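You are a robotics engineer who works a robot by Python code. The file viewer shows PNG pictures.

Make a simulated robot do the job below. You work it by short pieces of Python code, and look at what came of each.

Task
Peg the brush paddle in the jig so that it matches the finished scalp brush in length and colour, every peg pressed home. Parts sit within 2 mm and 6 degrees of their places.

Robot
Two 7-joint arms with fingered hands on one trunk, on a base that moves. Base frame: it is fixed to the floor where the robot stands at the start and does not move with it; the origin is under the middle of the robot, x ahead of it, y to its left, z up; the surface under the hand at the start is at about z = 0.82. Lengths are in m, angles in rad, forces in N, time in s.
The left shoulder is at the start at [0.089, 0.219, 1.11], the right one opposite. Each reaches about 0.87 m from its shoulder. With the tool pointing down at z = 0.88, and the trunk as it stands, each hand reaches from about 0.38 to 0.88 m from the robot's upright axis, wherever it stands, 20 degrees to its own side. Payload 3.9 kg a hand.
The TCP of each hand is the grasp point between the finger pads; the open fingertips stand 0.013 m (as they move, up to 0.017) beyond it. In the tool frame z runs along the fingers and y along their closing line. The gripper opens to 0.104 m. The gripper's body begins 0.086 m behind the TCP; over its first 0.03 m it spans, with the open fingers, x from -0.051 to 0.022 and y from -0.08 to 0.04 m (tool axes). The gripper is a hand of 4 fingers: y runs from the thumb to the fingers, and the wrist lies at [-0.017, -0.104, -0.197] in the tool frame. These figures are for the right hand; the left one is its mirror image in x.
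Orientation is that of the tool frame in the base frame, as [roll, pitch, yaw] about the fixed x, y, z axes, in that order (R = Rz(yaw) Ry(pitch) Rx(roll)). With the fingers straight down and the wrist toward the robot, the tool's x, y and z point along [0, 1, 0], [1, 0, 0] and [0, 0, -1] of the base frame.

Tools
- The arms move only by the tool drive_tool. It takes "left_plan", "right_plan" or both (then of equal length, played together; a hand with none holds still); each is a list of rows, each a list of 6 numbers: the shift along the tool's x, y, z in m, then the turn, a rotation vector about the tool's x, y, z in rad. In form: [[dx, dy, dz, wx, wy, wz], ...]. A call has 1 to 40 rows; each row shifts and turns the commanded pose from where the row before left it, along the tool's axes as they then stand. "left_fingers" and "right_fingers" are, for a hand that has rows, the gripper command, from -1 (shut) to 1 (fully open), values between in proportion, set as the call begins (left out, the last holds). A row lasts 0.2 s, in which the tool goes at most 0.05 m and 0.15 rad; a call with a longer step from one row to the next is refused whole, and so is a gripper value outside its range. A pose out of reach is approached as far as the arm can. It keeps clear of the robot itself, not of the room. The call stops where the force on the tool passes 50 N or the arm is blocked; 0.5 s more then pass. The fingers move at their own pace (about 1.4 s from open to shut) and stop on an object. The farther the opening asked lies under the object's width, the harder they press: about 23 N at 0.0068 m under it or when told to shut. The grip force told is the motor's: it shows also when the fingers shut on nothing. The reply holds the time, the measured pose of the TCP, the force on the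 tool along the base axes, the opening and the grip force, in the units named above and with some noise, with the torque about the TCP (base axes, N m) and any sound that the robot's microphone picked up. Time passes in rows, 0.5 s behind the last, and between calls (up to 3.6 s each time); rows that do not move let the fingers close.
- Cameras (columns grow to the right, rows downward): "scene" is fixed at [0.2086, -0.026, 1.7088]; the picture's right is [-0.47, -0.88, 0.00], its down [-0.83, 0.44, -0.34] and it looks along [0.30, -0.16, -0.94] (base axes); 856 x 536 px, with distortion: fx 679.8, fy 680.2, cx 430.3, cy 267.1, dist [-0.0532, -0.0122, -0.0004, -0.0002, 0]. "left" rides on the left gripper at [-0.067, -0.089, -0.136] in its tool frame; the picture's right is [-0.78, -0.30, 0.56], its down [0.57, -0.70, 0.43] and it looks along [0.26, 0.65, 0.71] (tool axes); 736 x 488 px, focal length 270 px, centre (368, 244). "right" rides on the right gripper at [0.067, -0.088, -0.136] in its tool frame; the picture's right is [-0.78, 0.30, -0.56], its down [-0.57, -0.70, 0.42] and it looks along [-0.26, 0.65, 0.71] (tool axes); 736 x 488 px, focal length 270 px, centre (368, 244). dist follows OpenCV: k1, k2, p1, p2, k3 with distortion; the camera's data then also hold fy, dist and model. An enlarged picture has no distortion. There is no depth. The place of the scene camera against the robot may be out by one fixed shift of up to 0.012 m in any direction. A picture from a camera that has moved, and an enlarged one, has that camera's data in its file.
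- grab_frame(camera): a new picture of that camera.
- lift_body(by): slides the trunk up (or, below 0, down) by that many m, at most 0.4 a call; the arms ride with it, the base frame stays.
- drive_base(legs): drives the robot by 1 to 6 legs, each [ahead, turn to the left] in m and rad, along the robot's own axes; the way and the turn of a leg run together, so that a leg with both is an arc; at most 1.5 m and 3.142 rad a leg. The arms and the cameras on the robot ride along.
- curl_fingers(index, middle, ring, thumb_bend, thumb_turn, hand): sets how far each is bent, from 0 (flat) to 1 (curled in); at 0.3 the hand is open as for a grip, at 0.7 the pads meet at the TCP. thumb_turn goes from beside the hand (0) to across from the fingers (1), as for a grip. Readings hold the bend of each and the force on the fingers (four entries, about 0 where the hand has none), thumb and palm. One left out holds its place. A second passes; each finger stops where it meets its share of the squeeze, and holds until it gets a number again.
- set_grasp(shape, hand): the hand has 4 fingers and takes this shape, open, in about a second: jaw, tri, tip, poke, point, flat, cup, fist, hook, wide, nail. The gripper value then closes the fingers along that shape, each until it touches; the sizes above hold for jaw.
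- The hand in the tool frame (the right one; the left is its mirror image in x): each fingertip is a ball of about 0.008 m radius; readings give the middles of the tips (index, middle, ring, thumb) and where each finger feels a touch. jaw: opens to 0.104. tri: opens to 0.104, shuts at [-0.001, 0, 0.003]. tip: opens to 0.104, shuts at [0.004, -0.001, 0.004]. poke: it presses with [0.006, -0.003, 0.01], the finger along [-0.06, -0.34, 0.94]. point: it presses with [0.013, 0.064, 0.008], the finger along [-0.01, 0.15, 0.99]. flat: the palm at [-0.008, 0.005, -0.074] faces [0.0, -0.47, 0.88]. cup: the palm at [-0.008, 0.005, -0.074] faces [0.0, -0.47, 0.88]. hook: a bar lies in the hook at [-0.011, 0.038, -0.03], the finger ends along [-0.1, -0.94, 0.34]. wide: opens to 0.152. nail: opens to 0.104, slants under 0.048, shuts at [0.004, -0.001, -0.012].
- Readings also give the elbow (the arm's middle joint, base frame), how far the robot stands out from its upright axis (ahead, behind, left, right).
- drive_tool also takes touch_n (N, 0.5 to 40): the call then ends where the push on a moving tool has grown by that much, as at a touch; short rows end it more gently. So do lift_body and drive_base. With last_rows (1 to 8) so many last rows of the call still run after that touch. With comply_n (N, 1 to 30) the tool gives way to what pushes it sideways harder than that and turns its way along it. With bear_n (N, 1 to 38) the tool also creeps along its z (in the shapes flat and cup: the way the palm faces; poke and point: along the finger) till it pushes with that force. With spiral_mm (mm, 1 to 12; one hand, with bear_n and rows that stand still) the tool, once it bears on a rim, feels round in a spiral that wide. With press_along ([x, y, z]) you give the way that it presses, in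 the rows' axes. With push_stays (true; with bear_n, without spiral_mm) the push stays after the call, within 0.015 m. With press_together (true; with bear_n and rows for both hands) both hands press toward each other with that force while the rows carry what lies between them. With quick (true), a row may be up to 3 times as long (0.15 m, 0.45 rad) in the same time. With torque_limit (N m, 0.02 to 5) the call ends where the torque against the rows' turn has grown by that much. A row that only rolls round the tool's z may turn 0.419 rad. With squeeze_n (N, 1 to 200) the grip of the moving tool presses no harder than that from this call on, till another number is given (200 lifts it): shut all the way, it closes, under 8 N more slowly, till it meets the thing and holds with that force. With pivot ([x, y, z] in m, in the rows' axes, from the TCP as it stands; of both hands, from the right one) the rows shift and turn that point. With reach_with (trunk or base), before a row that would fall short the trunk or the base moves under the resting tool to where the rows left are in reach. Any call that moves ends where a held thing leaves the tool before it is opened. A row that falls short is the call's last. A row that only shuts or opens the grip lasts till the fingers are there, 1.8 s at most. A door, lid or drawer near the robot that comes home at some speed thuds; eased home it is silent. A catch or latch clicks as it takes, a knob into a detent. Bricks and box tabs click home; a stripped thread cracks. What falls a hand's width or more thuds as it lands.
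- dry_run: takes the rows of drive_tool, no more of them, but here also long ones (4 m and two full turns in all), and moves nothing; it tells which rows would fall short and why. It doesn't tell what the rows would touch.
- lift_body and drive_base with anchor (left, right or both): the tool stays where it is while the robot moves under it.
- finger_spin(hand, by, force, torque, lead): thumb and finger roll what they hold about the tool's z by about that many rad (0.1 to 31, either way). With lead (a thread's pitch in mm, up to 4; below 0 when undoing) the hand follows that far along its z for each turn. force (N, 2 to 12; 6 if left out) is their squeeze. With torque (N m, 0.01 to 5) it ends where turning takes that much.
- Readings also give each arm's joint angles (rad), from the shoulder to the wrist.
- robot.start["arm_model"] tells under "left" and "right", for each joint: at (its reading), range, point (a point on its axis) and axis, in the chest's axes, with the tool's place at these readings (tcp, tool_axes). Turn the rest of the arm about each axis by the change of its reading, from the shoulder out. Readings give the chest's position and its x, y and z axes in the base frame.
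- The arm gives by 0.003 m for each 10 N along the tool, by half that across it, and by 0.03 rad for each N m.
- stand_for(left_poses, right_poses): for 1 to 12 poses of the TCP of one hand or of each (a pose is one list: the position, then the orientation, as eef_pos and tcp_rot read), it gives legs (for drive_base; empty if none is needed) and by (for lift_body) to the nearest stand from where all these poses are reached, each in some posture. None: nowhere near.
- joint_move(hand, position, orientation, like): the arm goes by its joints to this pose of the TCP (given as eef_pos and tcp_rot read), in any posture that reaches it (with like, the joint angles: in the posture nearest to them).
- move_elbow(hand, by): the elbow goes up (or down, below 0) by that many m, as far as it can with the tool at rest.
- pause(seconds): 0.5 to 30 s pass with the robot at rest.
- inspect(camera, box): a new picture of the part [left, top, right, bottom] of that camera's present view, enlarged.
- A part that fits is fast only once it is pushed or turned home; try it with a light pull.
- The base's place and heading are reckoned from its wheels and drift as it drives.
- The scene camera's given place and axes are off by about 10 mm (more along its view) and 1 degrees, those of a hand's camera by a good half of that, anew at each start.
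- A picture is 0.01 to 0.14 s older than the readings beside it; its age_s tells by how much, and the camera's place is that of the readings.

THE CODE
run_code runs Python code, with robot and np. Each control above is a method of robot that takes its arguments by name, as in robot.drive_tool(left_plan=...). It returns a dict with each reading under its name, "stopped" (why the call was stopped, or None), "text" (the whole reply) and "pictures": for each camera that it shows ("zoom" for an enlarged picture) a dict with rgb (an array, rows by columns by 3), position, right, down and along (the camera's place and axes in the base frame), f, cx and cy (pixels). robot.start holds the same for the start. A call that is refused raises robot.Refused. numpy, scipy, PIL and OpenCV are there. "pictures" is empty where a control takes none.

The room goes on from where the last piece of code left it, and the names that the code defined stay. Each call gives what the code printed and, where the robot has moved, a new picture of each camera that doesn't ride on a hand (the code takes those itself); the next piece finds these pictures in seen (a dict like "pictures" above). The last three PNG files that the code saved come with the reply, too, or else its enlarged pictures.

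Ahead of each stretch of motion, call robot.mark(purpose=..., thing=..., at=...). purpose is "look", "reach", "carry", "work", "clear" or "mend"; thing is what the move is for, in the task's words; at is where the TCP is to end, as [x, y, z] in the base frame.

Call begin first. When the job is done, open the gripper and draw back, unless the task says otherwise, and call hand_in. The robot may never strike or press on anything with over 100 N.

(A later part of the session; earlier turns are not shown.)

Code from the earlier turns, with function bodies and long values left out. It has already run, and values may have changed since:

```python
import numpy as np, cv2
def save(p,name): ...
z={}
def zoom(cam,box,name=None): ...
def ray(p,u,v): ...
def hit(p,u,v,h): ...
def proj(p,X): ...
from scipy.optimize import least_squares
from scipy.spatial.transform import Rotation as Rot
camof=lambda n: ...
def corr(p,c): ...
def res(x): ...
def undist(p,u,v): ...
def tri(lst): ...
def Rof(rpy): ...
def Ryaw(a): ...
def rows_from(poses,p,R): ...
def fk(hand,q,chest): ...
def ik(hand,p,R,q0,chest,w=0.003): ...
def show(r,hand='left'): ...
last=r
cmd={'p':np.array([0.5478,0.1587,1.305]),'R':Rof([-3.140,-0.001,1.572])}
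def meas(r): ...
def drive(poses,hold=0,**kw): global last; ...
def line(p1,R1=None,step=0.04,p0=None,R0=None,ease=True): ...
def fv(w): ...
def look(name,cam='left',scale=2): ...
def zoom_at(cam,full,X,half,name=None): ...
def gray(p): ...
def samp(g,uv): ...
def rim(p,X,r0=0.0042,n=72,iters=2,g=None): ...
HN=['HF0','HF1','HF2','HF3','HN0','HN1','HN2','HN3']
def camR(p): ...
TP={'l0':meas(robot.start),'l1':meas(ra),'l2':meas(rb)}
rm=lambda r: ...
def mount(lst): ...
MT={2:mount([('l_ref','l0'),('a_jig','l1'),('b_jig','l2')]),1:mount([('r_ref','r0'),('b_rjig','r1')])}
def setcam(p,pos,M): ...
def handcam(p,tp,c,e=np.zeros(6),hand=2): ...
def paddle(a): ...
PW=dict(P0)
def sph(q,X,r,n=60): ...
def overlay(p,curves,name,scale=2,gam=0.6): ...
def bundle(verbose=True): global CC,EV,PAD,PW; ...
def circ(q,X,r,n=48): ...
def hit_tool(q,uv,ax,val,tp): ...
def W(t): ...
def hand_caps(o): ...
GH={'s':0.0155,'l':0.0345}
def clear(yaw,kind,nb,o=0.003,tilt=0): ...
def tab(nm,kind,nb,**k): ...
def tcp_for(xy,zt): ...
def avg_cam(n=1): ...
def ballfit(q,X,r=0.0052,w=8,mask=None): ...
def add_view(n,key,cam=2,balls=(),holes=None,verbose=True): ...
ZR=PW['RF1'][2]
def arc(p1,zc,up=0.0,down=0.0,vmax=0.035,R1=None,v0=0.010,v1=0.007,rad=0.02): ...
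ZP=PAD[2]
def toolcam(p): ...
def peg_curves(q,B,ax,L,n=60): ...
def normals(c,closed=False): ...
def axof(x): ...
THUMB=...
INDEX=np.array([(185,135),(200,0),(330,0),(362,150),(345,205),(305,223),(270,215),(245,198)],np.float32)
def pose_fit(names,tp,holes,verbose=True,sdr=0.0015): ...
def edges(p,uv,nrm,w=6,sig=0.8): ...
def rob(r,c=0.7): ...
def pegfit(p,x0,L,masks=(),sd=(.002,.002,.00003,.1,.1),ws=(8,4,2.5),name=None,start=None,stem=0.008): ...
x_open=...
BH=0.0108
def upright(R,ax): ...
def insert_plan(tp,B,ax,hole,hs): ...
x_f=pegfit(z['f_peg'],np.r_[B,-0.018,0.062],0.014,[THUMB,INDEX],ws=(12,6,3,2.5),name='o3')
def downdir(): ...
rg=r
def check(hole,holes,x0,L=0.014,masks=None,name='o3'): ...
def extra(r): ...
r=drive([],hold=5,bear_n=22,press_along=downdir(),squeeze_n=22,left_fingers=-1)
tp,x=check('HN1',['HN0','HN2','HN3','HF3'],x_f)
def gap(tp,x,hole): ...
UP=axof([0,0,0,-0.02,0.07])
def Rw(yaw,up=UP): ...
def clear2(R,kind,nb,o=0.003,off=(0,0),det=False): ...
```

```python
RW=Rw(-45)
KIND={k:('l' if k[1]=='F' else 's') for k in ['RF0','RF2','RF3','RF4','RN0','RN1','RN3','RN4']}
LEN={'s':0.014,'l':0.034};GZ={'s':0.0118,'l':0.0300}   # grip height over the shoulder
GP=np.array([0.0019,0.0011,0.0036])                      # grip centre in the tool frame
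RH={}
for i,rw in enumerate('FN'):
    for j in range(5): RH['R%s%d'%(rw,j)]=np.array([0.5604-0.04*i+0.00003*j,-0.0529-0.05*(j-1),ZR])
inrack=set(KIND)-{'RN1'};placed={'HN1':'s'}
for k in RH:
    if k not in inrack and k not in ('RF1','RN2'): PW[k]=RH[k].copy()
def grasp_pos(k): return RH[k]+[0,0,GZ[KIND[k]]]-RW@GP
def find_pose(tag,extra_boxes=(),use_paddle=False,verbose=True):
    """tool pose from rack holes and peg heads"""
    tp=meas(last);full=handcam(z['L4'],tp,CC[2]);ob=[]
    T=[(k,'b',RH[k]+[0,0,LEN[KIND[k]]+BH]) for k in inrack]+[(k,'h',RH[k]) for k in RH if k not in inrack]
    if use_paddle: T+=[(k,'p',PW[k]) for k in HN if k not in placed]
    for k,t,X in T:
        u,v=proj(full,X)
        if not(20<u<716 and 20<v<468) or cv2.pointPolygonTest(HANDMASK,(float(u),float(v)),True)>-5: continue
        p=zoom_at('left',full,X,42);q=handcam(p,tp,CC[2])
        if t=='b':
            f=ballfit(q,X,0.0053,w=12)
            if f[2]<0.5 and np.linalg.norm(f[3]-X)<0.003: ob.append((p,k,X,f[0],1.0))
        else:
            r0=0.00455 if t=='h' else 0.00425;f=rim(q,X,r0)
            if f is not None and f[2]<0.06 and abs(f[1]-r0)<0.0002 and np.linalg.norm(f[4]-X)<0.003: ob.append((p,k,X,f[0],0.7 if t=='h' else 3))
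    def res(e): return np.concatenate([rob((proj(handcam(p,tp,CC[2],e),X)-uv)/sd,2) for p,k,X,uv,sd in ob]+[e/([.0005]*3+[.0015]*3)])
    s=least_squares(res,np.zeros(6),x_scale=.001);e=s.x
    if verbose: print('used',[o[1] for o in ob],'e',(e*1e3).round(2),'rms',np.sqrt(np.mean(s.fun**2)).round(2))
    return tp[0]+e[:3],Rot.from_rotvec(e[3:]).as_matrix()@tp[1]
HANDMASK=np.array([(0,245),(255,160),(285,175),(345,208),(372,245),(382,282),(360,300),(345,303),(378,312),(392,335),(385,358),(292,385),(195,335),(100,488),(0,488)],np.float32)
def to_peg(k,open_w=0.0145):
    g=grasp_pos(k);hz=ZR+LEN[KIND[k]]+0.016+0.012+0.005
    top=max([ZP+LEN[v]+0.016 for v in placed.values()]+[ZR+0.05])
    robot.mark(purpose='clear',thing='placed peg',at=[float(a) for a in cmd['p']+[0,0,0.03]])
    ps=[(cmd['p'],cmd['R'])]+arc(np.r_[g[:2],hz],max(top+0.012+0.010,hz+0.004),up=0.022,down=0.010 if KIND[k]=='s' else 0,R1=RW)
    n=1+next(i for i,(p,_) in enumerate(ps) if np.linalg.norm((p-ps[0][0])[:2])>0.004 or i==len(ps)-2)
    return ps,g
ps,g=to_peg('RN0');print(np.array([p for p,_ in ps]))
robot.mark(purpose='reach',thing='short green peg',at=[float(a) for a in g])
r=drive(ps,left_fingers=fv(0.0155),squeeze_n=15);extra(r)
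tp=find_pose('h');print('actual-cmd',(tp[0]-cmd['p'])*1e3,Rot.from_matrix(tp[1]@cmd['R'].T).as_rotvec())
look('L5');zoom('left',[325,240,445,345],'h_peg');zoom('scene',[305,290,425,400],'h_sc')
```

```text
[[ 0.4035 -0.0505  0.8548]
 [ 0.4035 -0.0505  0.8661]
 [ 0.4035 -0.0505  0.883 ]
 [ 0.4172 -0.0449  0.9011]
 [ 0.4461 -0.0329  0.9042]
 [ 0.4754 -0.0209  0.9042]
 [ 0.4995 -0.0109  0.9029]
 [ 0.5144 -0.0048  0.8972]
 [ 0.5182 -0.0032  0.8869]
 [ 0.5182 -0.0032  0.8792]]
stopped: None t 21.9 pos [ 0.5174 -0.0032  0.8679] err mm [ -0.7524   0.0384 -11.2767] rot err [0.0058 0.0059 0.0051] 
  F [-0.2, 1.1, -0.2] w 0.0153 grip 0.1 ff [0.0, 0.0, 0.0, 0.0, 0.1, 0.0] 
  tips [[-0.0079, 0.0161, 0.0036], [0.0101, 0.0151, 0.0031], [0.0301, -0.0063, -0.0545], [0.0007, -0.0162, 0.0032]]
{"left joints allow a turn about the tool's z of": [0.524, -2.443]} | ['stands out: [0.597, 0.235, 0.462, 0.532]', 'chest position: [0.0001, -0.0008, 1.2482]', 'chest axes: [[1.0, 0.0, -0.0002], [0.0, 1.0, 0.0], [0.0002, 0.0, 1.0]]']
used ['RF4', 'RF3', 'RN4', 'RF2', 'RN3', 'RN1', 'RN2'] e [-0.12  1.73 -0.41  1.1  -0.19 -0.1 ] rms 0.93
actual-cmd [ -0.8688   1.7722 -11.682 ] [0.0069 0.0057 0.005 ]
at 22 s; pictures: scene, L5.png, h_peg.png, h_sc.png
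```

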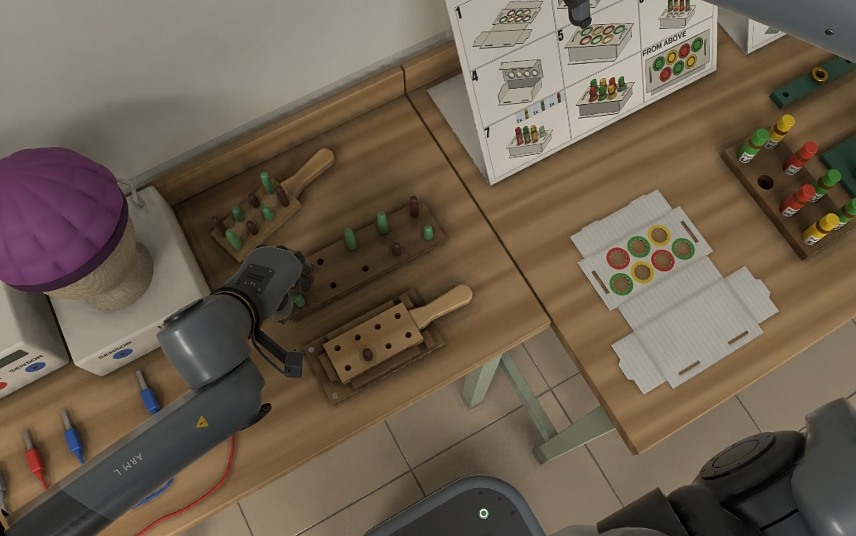

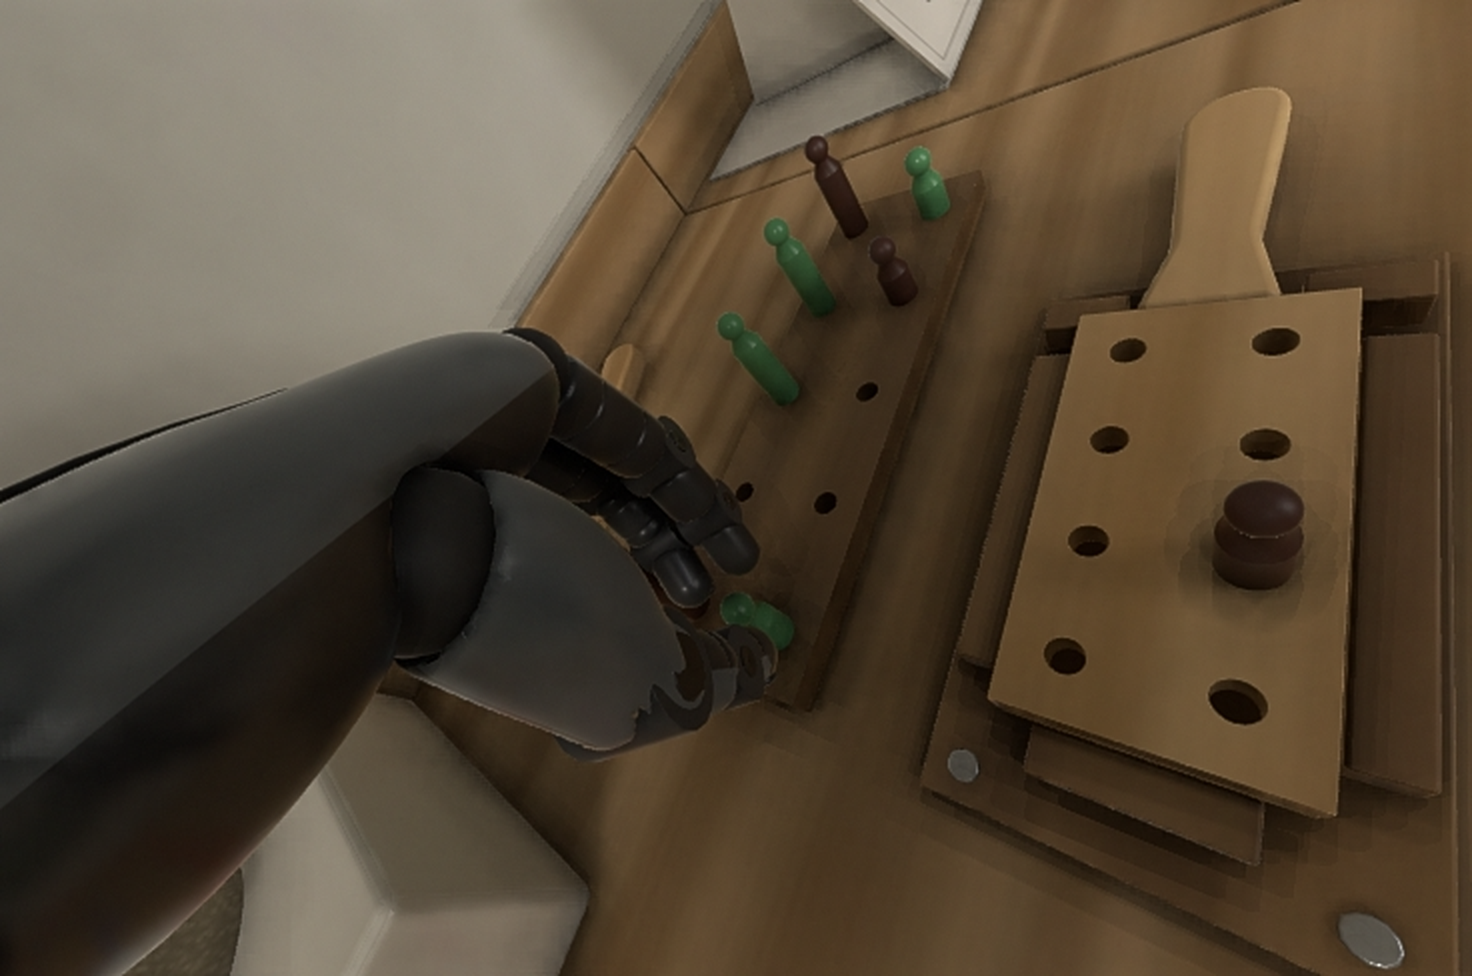

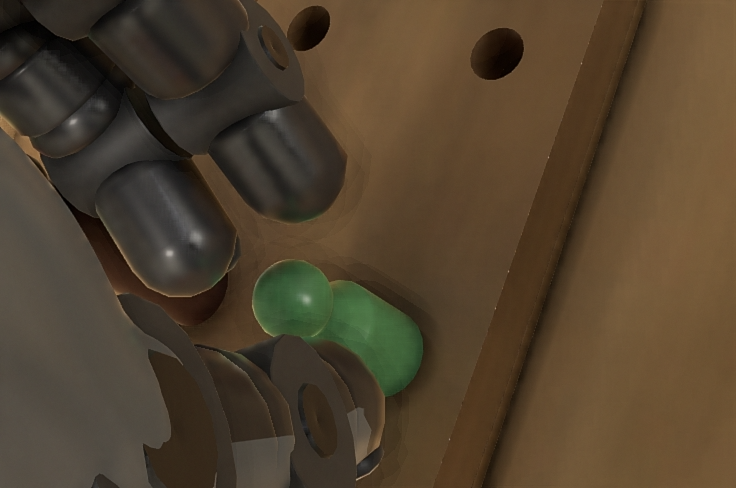

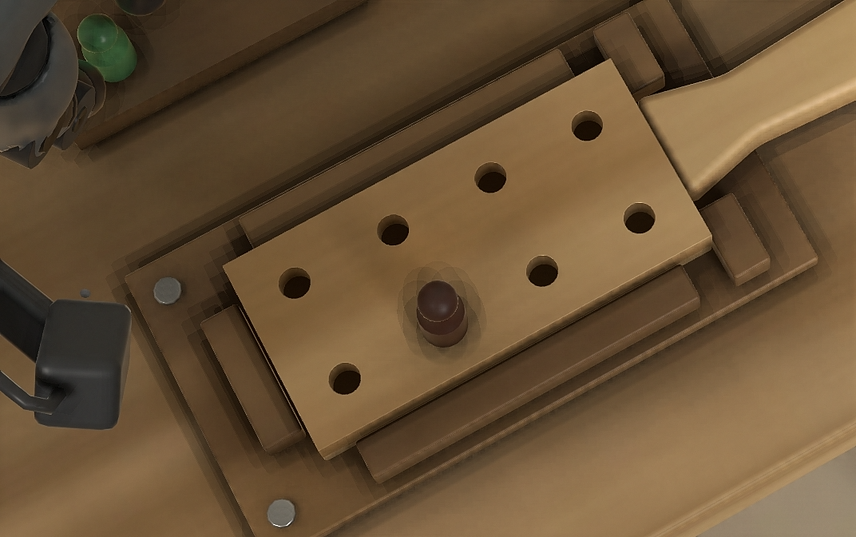

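```python
GZ['s']=0.0126;GP=np.array([0.0022,0.0011,0.0036])
def sync(tp): cmd['p'],cmd['R']=tp
def paddle_from_scene(box=[305,290,425,400],name=None):
    global PAD
    p=zoom('scene',box,name);q=corr(p,CC[0]);ob={}
    for k in HN:
        if k in placed: continue
        f=rim(q,PW[k],0.0042)
        if f is not None and f[2]<0.06 and f[3]>60 and abs(f[1]-0.0043)<0.0002 and np.linalg.norm(f[4]-PW[k])<0.002: ob[k]=f[4]
    if len(ob)>=2:
        s=least_squares(lambda a:np.r_[np.ravel([(paddle([a[0],a[1],PAD[2],a[2],PAD[4]])[k]-ob[k])[:2] for k in ob])/0.00005,(a[2]-PAD[3])/0.01],[PAD[0],PAD[1],PAD[3]],x_scale=[.001,.001,.01])
        print('paddle moved',((s.x-PAD[[0,1,3]])*1e3).round(2),list(ob));PAD=np.array([s.x[0],s.x[1],PAD[2],s.x[2],PAD[4]]);PW.update(paddle(PAD))
paddle_from_scene()
sync(tp)
def pick(k,thing):
    g=grasp_pos(k);robot.mark(purpose='reach',thing=thing,at=[float(a) for a in g])
    h=cmd['p'][2]-g[2];n=int(np.ceil(h/0.005))
    ps=[(g+[0,0,h*(1-(i+1)/n)],RW) for i in range(n)]
    r=drive(ps,touch_n=4)
    if r['stopped']: return False
    zoom('left',[325,260,445,345],'p_open');global x_open
    L=LEN[KIND[k]];B0=RW.T@(RH[k]-g);a=RW[2]
    x_open=pegfit(z['p_open'],np.r_[B0,a[0],a[1]],L,[THUMB+np.float32([22,55]),INDEX+np.float32([-15,-50])],ws=(12,6,3,2.5));print('planned',B0*1e3,'seen',x_open*1e3)
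    r=drive([],hold=1,left_fingers=-1,squeeze_n=15);print(r.get('left_touch'))
    inrack.discard(k);PW[k]=RH[k].copy();return True
def carry(k,hole,thing):
    kind=KIND[k];B0=RW.T@(RH[k]-grasp_pos(k))-RW[2]*(-0.0012)
    seat=PW[hole]-RW@B0;robot.mark(purpose='carry',thing=thing,at=[float(a) for a in seat])
    return seat,B0
if pick('RN0','short green peg'):
    zoom('left',[325,260,445,345],'p_shut')
    seat,B0=carry('RN0','HF1','short green peg')
    ps=arc(seat+[0,0,0.016],0.902,up=0.026,down=0.0);print(np.array([p for p,_ in ps]))
```

```text
paddle moved [ 0.62 -0.57  0.07] ['HF0', 'HF1', 'HF2', 'HF3', 'HN0', 'HN2', 'HN3']
stopped: stopped in row 4 (left hand): the force on the tool changed by as much as was asked; the commanded pose now lies on the row's line, as far along as the tool got t 23.4 pos [ 0.5184 -0.0043  0.8542] err mm [0. 0. 0.] rot err [0. 0. 0.] 
  F [0.6, -0.1, -0.7] w 0.0153 grip 0.0 ff [0.0, 0.1, 0.0, 0.0, 0.0, 0.0] 
  tips [[-0.0079, 0.0161, 0.0036], [0.0101, 0.0151, 0.0031], [0.0305, -0.0079, -0.0547], [0.0007, -0.0162, 0.0032]]
at 24 s; pictures: scene, 118_zoom.png
```

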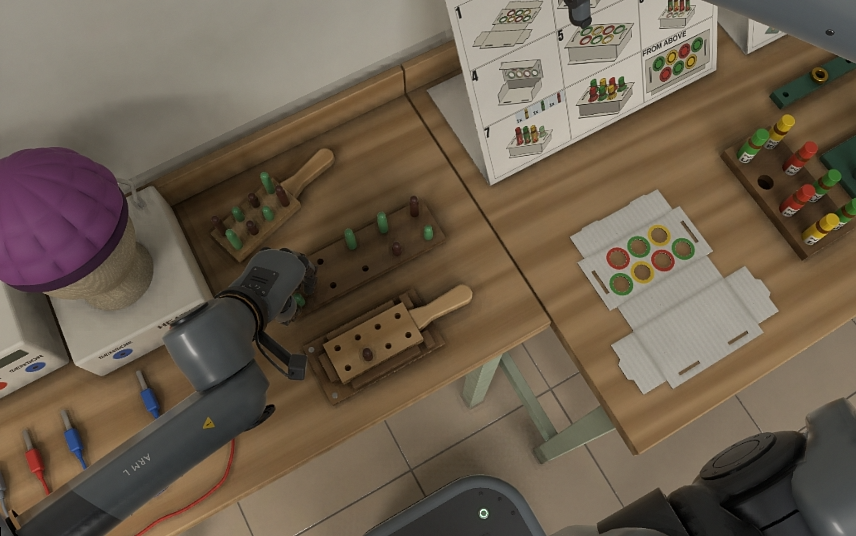

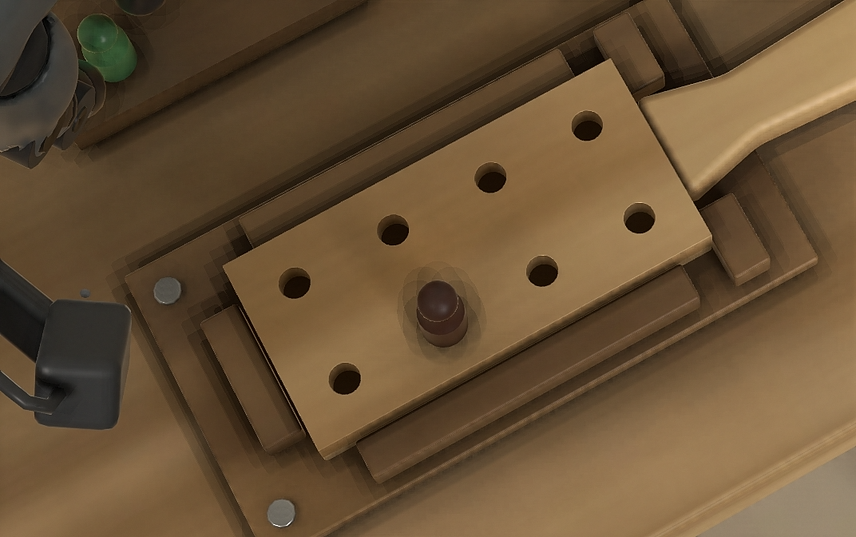

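```python
print(last['text'][:1100]);extra(last)
zoom('scene',[255,230,345,325],'i_sc');zoom('right',[0,200,130,300],'i_r');zoom('left',[300,240,445,345],'i_l')
tp=find_pose('i');print(tp[0],grasp_pos('RN0'))
```

```text
clock: 23.4
left_eef_pos: [0.5184, -0.0043, 0.8542]
left_tcp_rot: [3.073, 0.018, 0.781]
left_force: [0.6, -0.1, -0.7]
left_wrist_torque: [-0.01, -0.01, 0.01]
left_width: 0.0153
left_finger_force: 0.0
left_shape: tri
left_bend: [0.64, 0.64, 0.95, 0.64, 1.0]
left_finger forces: [0.0, 0.1, 0.0, 0.0, 0.0, 0.0]
left_fingertips: [[-0.0079, 0.0161, 0.0036], [0.0101, 0.0151, 0.0031], [0.0305, -0.0079, -0.0547], [0.0007, -0.0162, 0.0032]]
left_joint angles: [0.888, 0.855, -1.438, 1.911, 0.487, -0.667, 0.859]
left_elbow: [0.2902, 0.3916, 1.1356]
right_eef_pos: [0.5212, -0.3118, 1.2829]
right_tcp_rot: [3.141, -0.001, 1.572]
right_force: [-1.1, 0.3, -0.2]
right_wrist_torque: [0.02, 0.0, 0.0]
right_width: 0.1036
right_finger_force: 0.1
right_shape: jaw
right_bend: [0.3, 0.3, 0.3, 0.3, 0.98]
right_finger forces: [0.0, 0.0, 0.0, 0.0, 0.1, 0.0]
right_fingertips: [[0.0128, 0.0583, 0.0036], [-0.0109, 0.0594, 0.0045], [-0.0352, 0.0598, -0.0001], [0.0005, -0.0601, 0.0008]]
right_joint angles: [0.113, 2.201, 0.297, 2.051, 1.925, -1.072, 0.681]
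right_elbow: [0.0882, -0.4501, 1.4268]
left joints allow a tu
{"left joints allow a turn about the tool's z of": [0.524, -1.92], 'stopped in row 4 (left hand)': "the force on the tool changed by as much as was asked; the commanded pose now lies on the row's line, as far along as the tool got"} | ['chest position: [0.0004, -0.001, 1.2481]', 'chest axes: [[1.0, 0.0, -0.0004], [0.0, 1.0, 0.0001], [0.0004, -0.0001, 1.0]]', "stopped in row 4 (left hand): the force on the tool changed by as much as was asked; the commanded pose now lies on the row's line, as far along as the tool got"]
used ['RF4', 'RF3', 'RN4', 'RF2', 'RN3', 'RN1', 'RN2'] e [-0.37  0.53  0.71 -0.64 -0.85 -0.94] rms 0.65
[ 0.518  -0.0038  0.8549] [ 0.5179 -0.0035  0.8483]
at 24 s; pictures: i_sc.png, i_r.png, i_l.png
```

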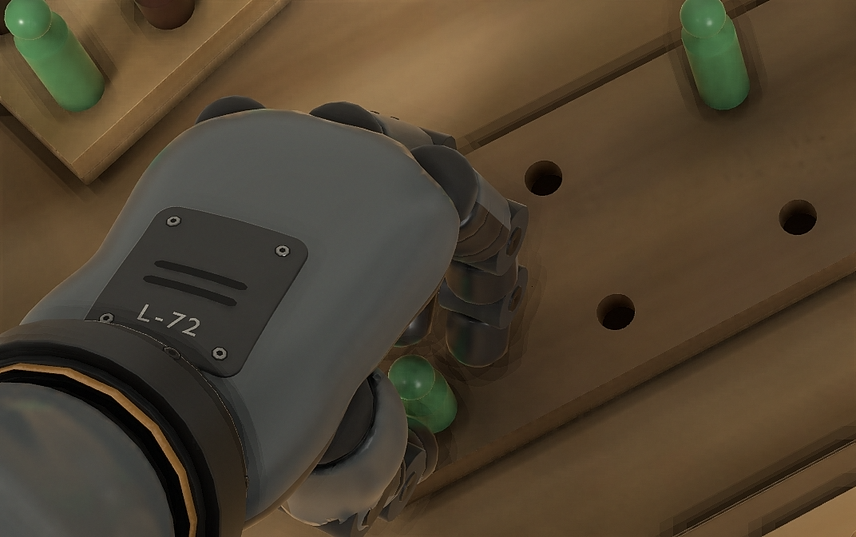

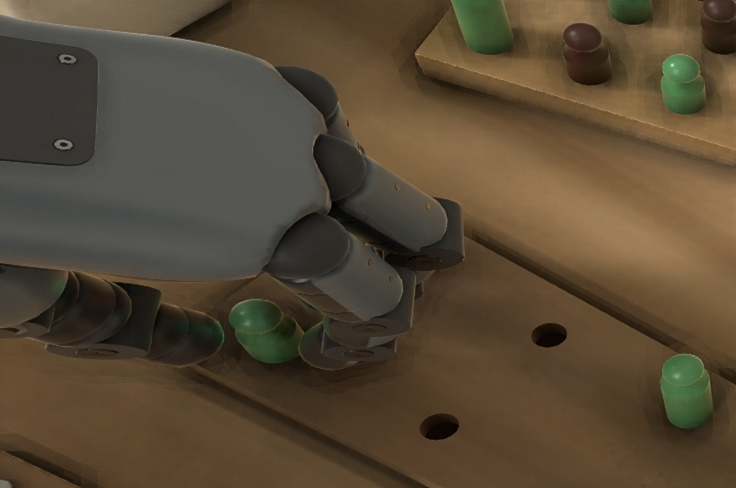

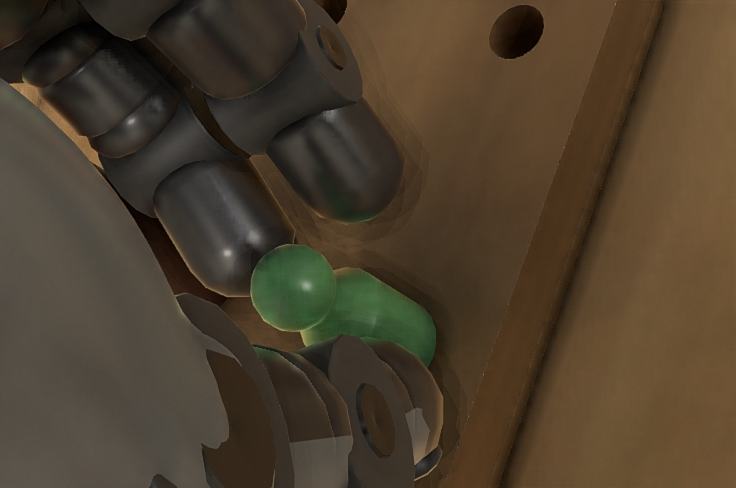

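```python
qr=handcam(z['i_r'],TP['r1'],CC[1],EV['r1'],1);qs=corr(z['i_sc'],CC[0])
for nm,uv,xv in [('idx dot1',(370,262),-.0115),('idx dot2',(385,278),-.0115),('mid dot1',(397,187),.012),('mid dot2',(416,205),.012),('ring dot1',(347,122),.035),('idx PIP cap',(370,327),-.0215),('mid PIP cap',(418,260),.0015),('idx MCP',(310,245),-.012),('mid MCP',(340,167),.012),('ring MCP',(308,95),.036)]:
    print(nm,hit_tool(qr,uv,0,xv,tp)*1e3)
print('idx PIP',tp[1].T@(tri([(qr,(370,327)),(qs,(514,243))])-tp[0])*1e3)
print('long ball in tool',tp[1].T@(RH['RF0']+[0,0,0.0448]-tp[0])*1e3)
S_=hand_caps(0.003);X=tp[0]+S_[:,:3]@tp[1].T
overlay(z['i_r'],[(sph(qr,x,r_),(255,255,0)) for x,r_ in zip(X[::8],S_[::8,3])]+[(sph(qr,X[62],.0105),(255,0,255)),(sph(qr,RH['RF0']+[0,0,0.0448],.0053),(255,0,0))],'o1')
```

```text
idx dot1 [-11.5     39.5662 -61.6776]
idx dot2 [-11.5     39.9378 -49.7369]
mid dot1 [ 12.      45.5959 -61.8492]
mid dot2 [ 12.      46.8912 -49.209 ]
ring dot1 [ 35.      35.596  -61.4193]
idx PIP cap [-21.5     33.986  -37.9162]
mid PIP cap [  1.5     43.5033 -32.4107]
idx MCP [-12.      31.5689 -77.2182]
mid MCP [ 12.      37.4345 -76.5275]
ring MCP [ 36.      31.3839 -76.3331]
idx PIP [-18.9155  32.4698 -31.279 ]
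long ball in tool [ 30.3297  30.6829 -20.5246]
at 24 s; pictures: o1.png
```

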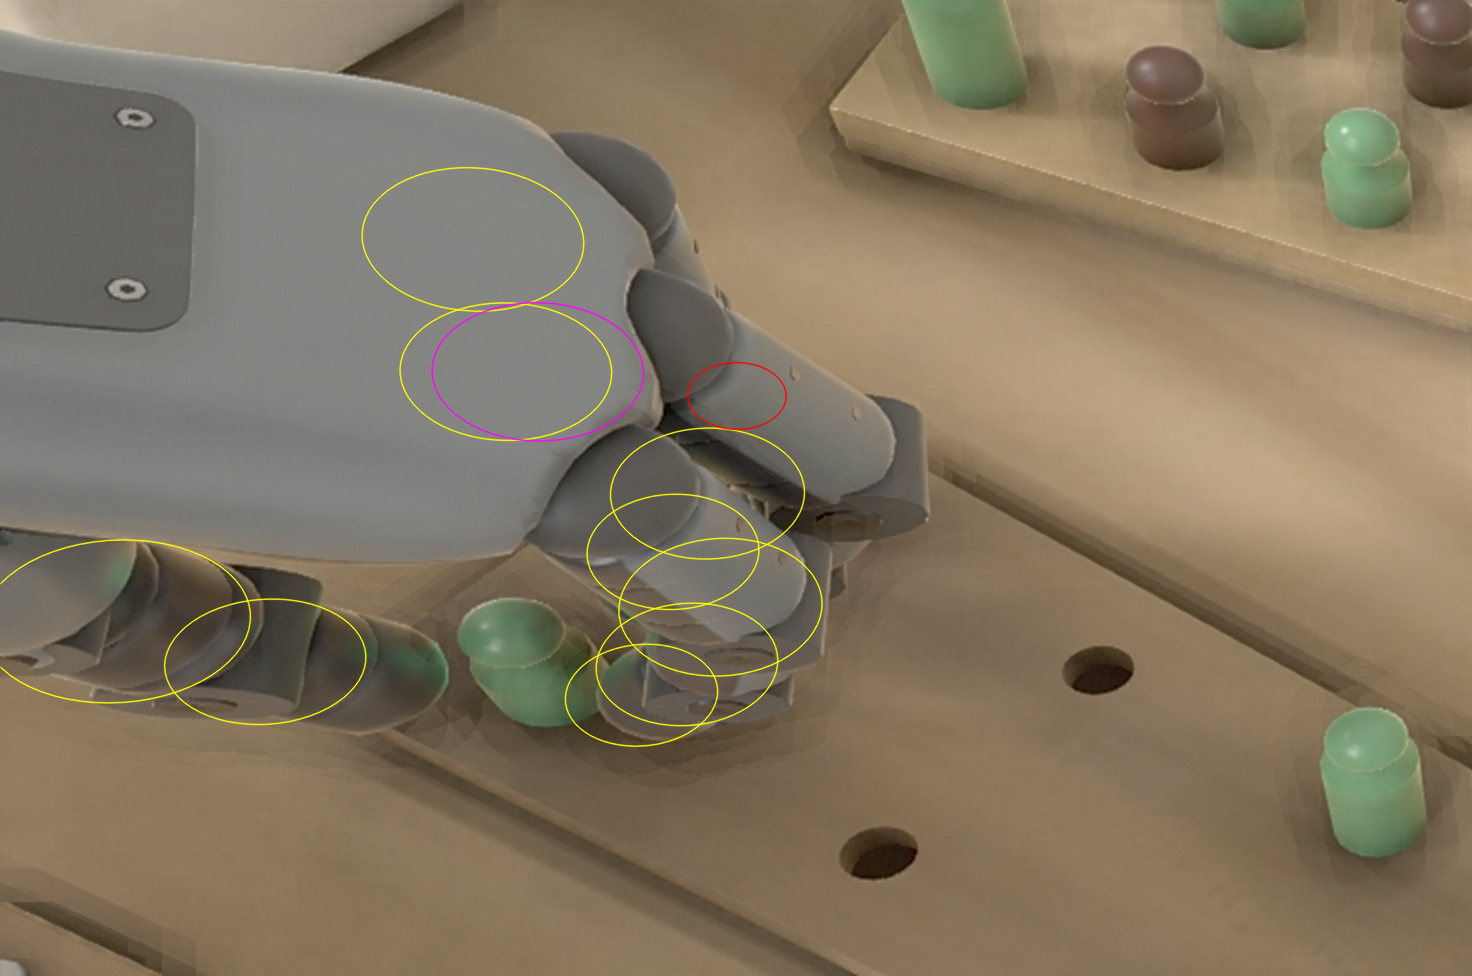

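```python
sync(tp)
g=grasp_pos('RN0')
robot.mark(purpose='mend',thing='short green peg',at=[float(g[0]),float(g[1]),0.902])
r=drive(line([g[0],g[1],0.902],RW,step=0.025))
r=robot.curl_fingers(ring=0.0,hand='left');last=r;show(r)
tp=find_pose('j');print('actual-cmd',(tp[0]-cmd['p'])*1e3,Rot.from_matrix(tp[1]@cmd['R'].T).as_rotvec())
print('ring tip',tp[0]+tp[1]@np.array(r['left_fingertips'][2]))
zoom('right',[0,170,190,300],'j_r');zoom('left',[290,215,460,345],'j_l')
```

```text
stopped: None t 24.7 pos [ 0.518  -0.004   0.9016] err mm [ 0.0598 -0.5496 -0.4   ] rot err [-0.0048  0.0009  0.0044] 
  F [0.3, 0.5, 0.3] w 0.0153 grip 0.1 ff [0.1, 0.0, 0.0, 0.0, 0.0, 0.1] 
  tips [[-0.0079, 0.0161, 0.0036], [0.0101, 0.0151, 0.0031], [0.0298, -0.0073, -0.0544], [0.0007, -0.0162, 0.0032]]
stopped: None | t 26.0
   eef_pos [0.5182, -0.0042, 0.9014]
   tcp_rot [3.07, 0.019, 0.785]
   force [0.7, 0.1, -0.5]
   wrist_torque [0.0, -0.02, -0.01]
   width 0.0183
   finger_force 0.0
   bend [0.64, 0.64, 0.85, 0.64, 1.0]
   finger forces [0.1, 0.0, 0.0, 0.1, 0.1, 0.0]
   fingertips [[-0.0079, 0.0161, 0.0036], [0.0101, 0.0151, 0.0031], [0.0299, -0.0027, -0.0373], [0.0007, -0.0162, 0.0032]]
   joint angles [0.951, 0.923, -1.401, 2.023, 0.579, -0.733, 0.853]
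   elbow [0.2963, 0.4001, 1.1644]
   left_mean force [0.02, 0.07, -0.1]
   right_mean force [0.0, -0.01, -0.13]
used ['RF4', 'RF3', 'RN4', 'RF2', 'RN0', 'RN3', 'RF1', 'RN1', 'RN2'] e [-0.56  0.83  0.39 -1.76  1.51  0.94] rms 0.78
actual-cmd [-0.2983  0.0824 -0.209 ] [-0.0023 -0.0004  0.0013]
ring tip [0.5355 0.0221 0.9382]
at 26 s; pictures: scene, j_r.png, j_l.png
```

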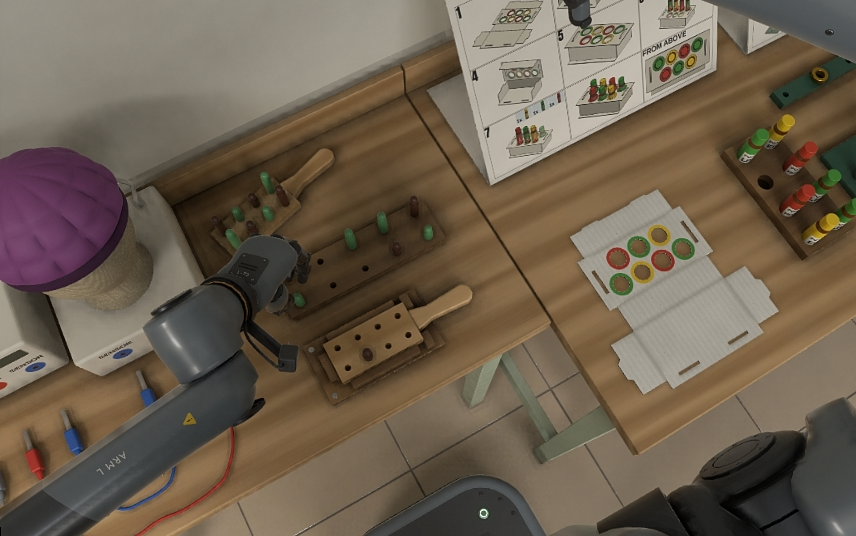

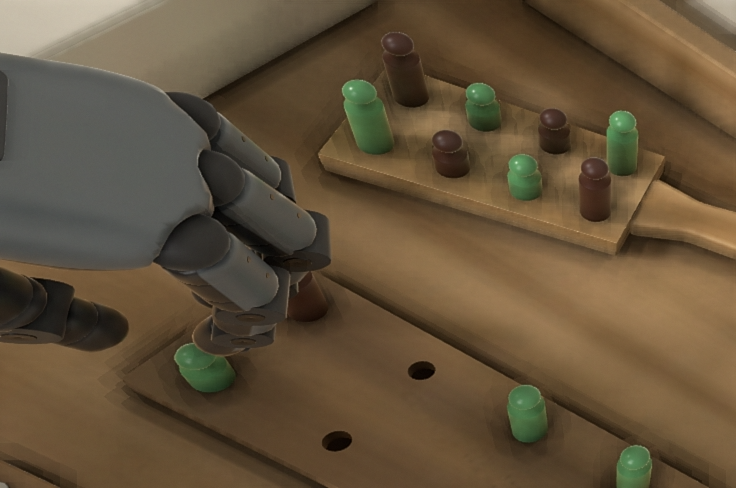

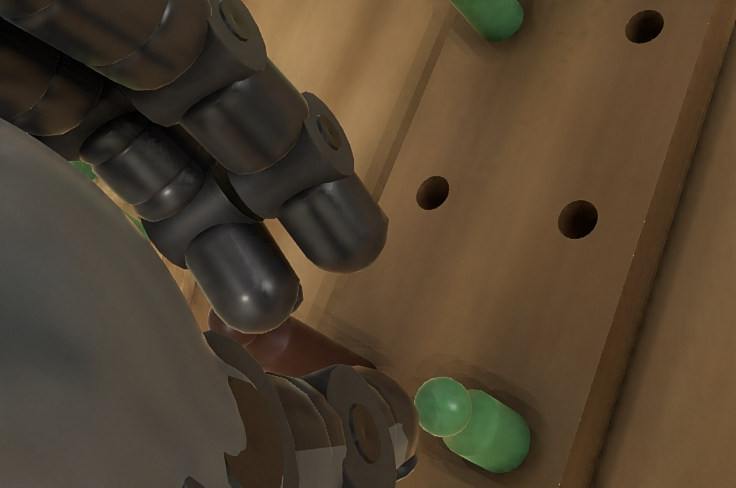

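```python
print(last['text'])
zoom('right',[0,170,190,300],'j_r');zoom('scene',[215,200,345,320],'j_s')
```

```text
clock: 26.0
left_eef_pos: [0.5182, -0.0042, 0.9014]
left_tcp_rot: [3.07, 0.019, 0.785]
left_force: [0.7, 0.1, -0.5]
left_mean force: [0.02, 0.07, -0.1]
left_wrist_torque: [0.0, -0.02, -0.01]
left_width: 0.0183
left_finger_force: 0.0
left_shape: fingers
left_bend: [0.64, 0.64, 0.85, 0.64, 1.0]
left_finger forces: [0.1, 0.0, 0.0, 0.1, 0.1, 0.0]
left_fingertips: [[-0.0079, 0.0161, 0.0036], [0.0101, 0.0151, 0.0031], [0.0299, -0.0027, -0.0373], [0.0007, -0.0162, 0.0032]]
left_joint angles: [0.951, 0.923, -1.401, 2.023, 0.579, -0.733, 0.853]
left_elbow: [0.2963, 0.4001, 1.1644]
right_eef_pos: [0.5209, -0.3117, 1.283]
right_tcp_rot: [3.141, -0.001, 1.572]
right_force: [0.6, -0.3, 0.3]
right_mean force: [0.0, -0.01, -0.13]
right_wrist_torque: [0.03, 0.02, -0.02]
right_width: 0.1036
right_finger_force: 0.0
right_shape: jaw
right_bend: [0.3, 0.3, 0.3, 0.3, 0.98]
right_finger forces: [0.0, 0.0, 0.0, 0.0, 0.0, 0.0]
right_fingertips: [[0.0128, 0.0583, 0.0036], [-0.0109, 0.0594, 0.0045], [-0.0352, 0.0598, -0.0001], [0.0005, -0.0601, 0.0008]]
right_joint angles: [0.113, 2.201, 0.297, 2.051, 1.925, -1.072, 0.682]
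right_elbow: [0.0882, -0.4501, 1.4268]
trunk travel left (down, up): [-0.7, 0.24]
robot x, y, heading: [-0.0015, 0.0047, -0.001]
stands out: [0.597, 0.235, 0.468, 0.532]
chest position: [0.0001, -0.0009, 1.2482]
chest axes: [[1.0, 0.0, -0.0001], [0.0, 1.0, 0.0], [0.0001, 0.0, 1.0]]
at 26 s; pictures: j_r.png, j_s.png
```

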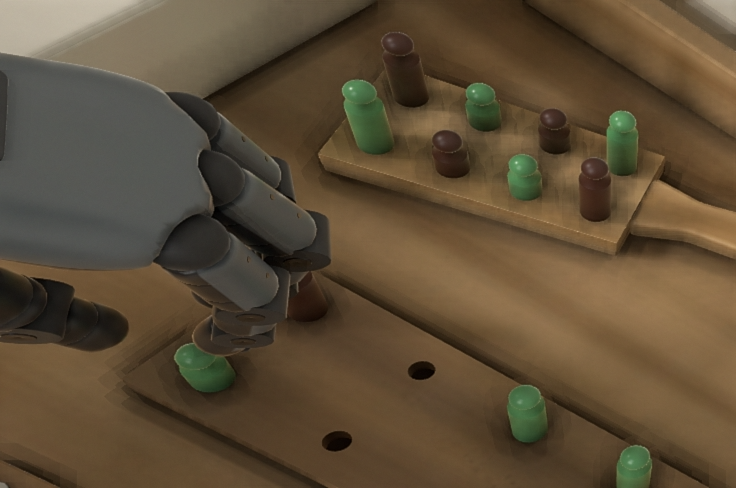

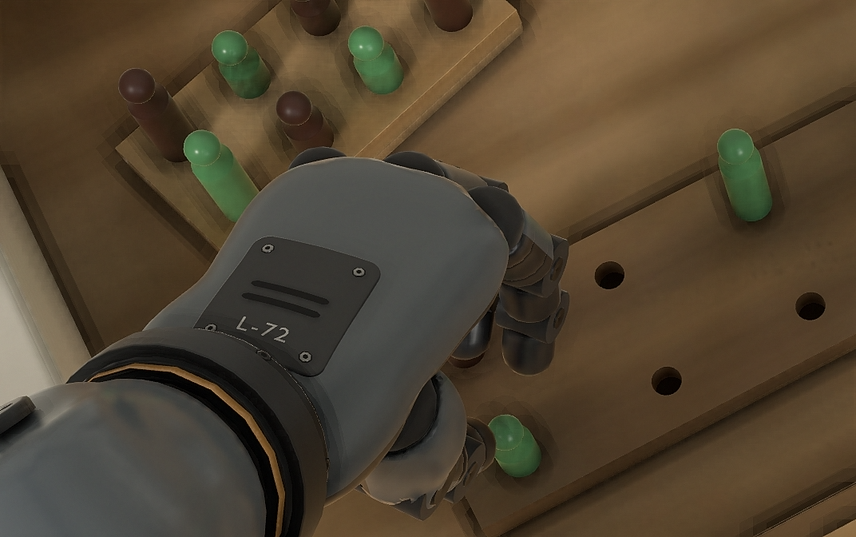

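```python
r=robot.curl_fingers(ring=0.0,hand='left');last=r;show(r)
zoom('right',[0,170,190,300],'j_r')
```

```text
stopped: None | t 27.3
   eef_pos [0.5182, -0.0042, 0.9014]
   tcp_rot [3.07, 0.019, 0.785]
   force [0.2, 0.6, -0.3]
   wrist_torque [0.02, 0.02, -0.04]
   width 0.0183
   finger_force 0.1
   bend [0.64, 0.64, 0.74, 0.65, 1.0]
   finger forces [0.0, 0.0, 0.0, 0.0, 0.1, 0.0]
   fingertips [[-0.0079, 0.0161, 0.0036], [0.0101, 0.0151, 0.0031], [0.0307, 0.0102, -0.02], [0.0007, -0.0162, 0.0032]]
   joint angles [0.951, 0.923, -1.401, 2.023, 0.579, -0.733, 0.853]
   elbow [0.2963, 0.4001, 1.1644]
   left_mean force [0.1, 0.1, -0.08]
   right_mean force [-0.1, 0.03, 0.04]
at 27 s; pictures: scene, j_r.png
```

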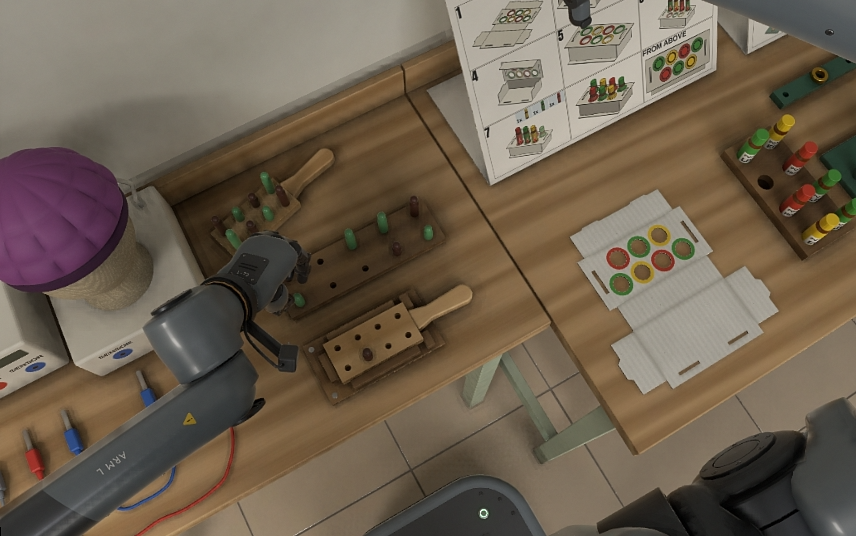

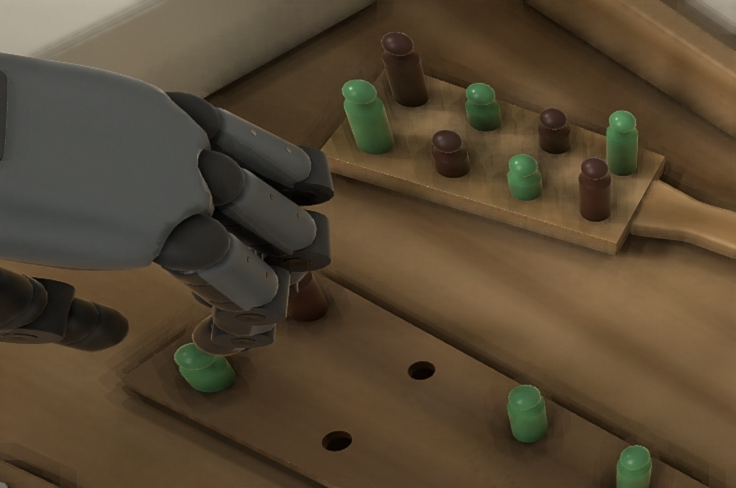

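```python
r=drive([],hold=1,squeeze_n=200);print(r['left_bend'],r['left_shape'])
r=robot.curl_fingers(ring=0.0,hand='left');last=r;show(r)
```

```text
stopped: None t 28.0 pos [ 0.5182 -0.0042  0.9014] err mm [ 0.2598 -0.7496 -0.6   ] rot err [-0.0005 -0.0019  0.0003] 
  F [-0.4, -0.5, 0.3] w 0.0183 grip 0.0 ff [0.0, 0.0, 0.0, 0.0, 0.0, 0.0] 
  tips [[-0.0079, 0.0161, 0.0036], [0.0101, 0.0151, 0.0031], [0.0319, 0.0315, -0.0116], [0.0007, -0.0162, 0.0032]]
[0.64, 0.64, 0.57, 0.64, 1.0] fingers
stopped: None | t 29.3
   eef_pos [0.5182, -0.0042, 0.9014]
   tcp_rot [3.07, 0.019, 0.785]
   force [0.2, -0.9, 0.3]
   wrist_torque [-0.04, 0.0, 0.02]
   width 0.0183
   finger_force 0.2
   bend [0.64, 0.64, 0.28, 0.64, 1.0]
   finger forces [0.0, 0.0, 0.0, 0.0, 0.1, 0.1]
   fingertips [[-0.0079, 0.0161, 0.0036], [0.0101, 0.0151, 0.0031], [0.0353, 0.0641, -0.0108], [0.0007, -0.0162, 0.0032]]
   joint angles [0.951, 0.923, -1.401, 2.023, 0.579, -0.733, 0.853]
   elbow [0.2963, 0.4001, 1.1644]
   left_mean force [0.05, 0.01, 0.01]
   right_mean force [-0.23, -0.07, 0.12]
at 29 s; pictures: scene
```

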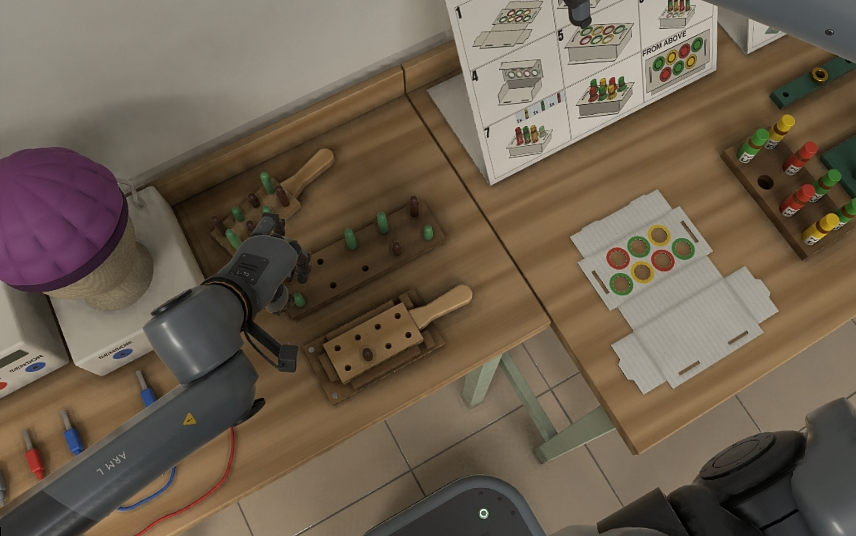

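```python
def descend(k,thing,**kw):
    global x_open
    g=grasp_pos(k);robot.mark(purpose='reach',thing=thing,at=[float(a) for a in g])
    h=cmd['p'][2]-g[2];n=int(np.ceil(h/0.005))
    r=drive([(g+[0,0,h*(1-(i+1)/n)],RW) for i in range(n)],touch_n=4,**kw);print(r['left_bend'])
    if r['stopped']: return False
    zoom('left',[325,260,445,345],'p_open')
    L=LEN[KIND[k]];B0=RW.T@(RH[k]-g);a=RW[2]
    x_open=pegfit(z['p_open'],np.r_[B0,a[0],a[1]],L,[THUMB+np.float32([22,55]),INDEX+np.float32([-15,-50])],ws=(12,6,3,2.5),name='o1');print('planned',B0*1e3,'seen',x_open*1e3)
    return np.linalg.norm(x_open[:2]-B0[:2])<0.0015
def close3():
    global last
    r=robot.curl_fingers(index=0.73,middle=0.73,thumb_bend=0.73,hand='left');last=r;show(r);return r
if descend('RN0','short green peg',squeeze_n=15):
    close3();zoom('left',[325,260,445,345],'p_shut')
```

```text
stopped: None t 32.0 pos [ 0.5184 -0.0041  0.8481] err mm [ 0.4598 -0.6496 -0.2343] rot err [-0.0005 -0.0019  0.0003] 
  F [-0.8, 0.0, -0.2] w 0.0183 grip 0.0 ff [0.0, 0.1, 0.0, 0.0, 0.0, 0.0] 
  tips [[-0.0079, 0.0161, 0.0036], [0.0101, 0.0151, 0.0031], [0.0381, 0.0869, -0.0167], [0.0007, -0.0162, 0.0032]]
[0.64, 0.64, 0.1, 0.65, 1.0]
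planned [ 2.4513  0.2203 16.1667] seen [  2.4006   1.0785  16.1605 -13.2677  66.9842]
stopped: None | t 33.1
   eef_pos [0.5174, -0.0029, 0.8476]
   tcp_rot [3.071, 0.023, 0.787]
   force [-2.2, 2.0, 0.0]
   wrist_torque [0.0, -0.01, -0.04]
   width 0.0053
   finger_force 11.0
   bend [0.69, 0.7, 0.04, 0.73, 1.0]
   finger forces [4.4, 5.9, 0.1, 0.1, 12.3, 0.0]
   fingertips [[-0.0083, 0.012, 0.0029], [0.0105, 0.009, 0.002], [0.0379, 0.0928, -0.0215], [-0.0041, -0.0078, 0.0037]]
   joint angles [0.869, 0.85, -1.442, 1.895, 0.466, -0.653, 0.869]
   elbow [0.2879, 0.3901, 1.1352]
   left_mean force [-1.02, 0.37, 0.03]
   left_touch [[-0.0043, 0.0059, 0.0028], [0.0075, 0.0058, 0.0044], None, [-0.0002, -0.0023, 0.0041]]
   right_mean force [0.02, -0.07, 0.02]
at 33 s; pictures: scene, p_open.png, o1.png, p_shut.png
```

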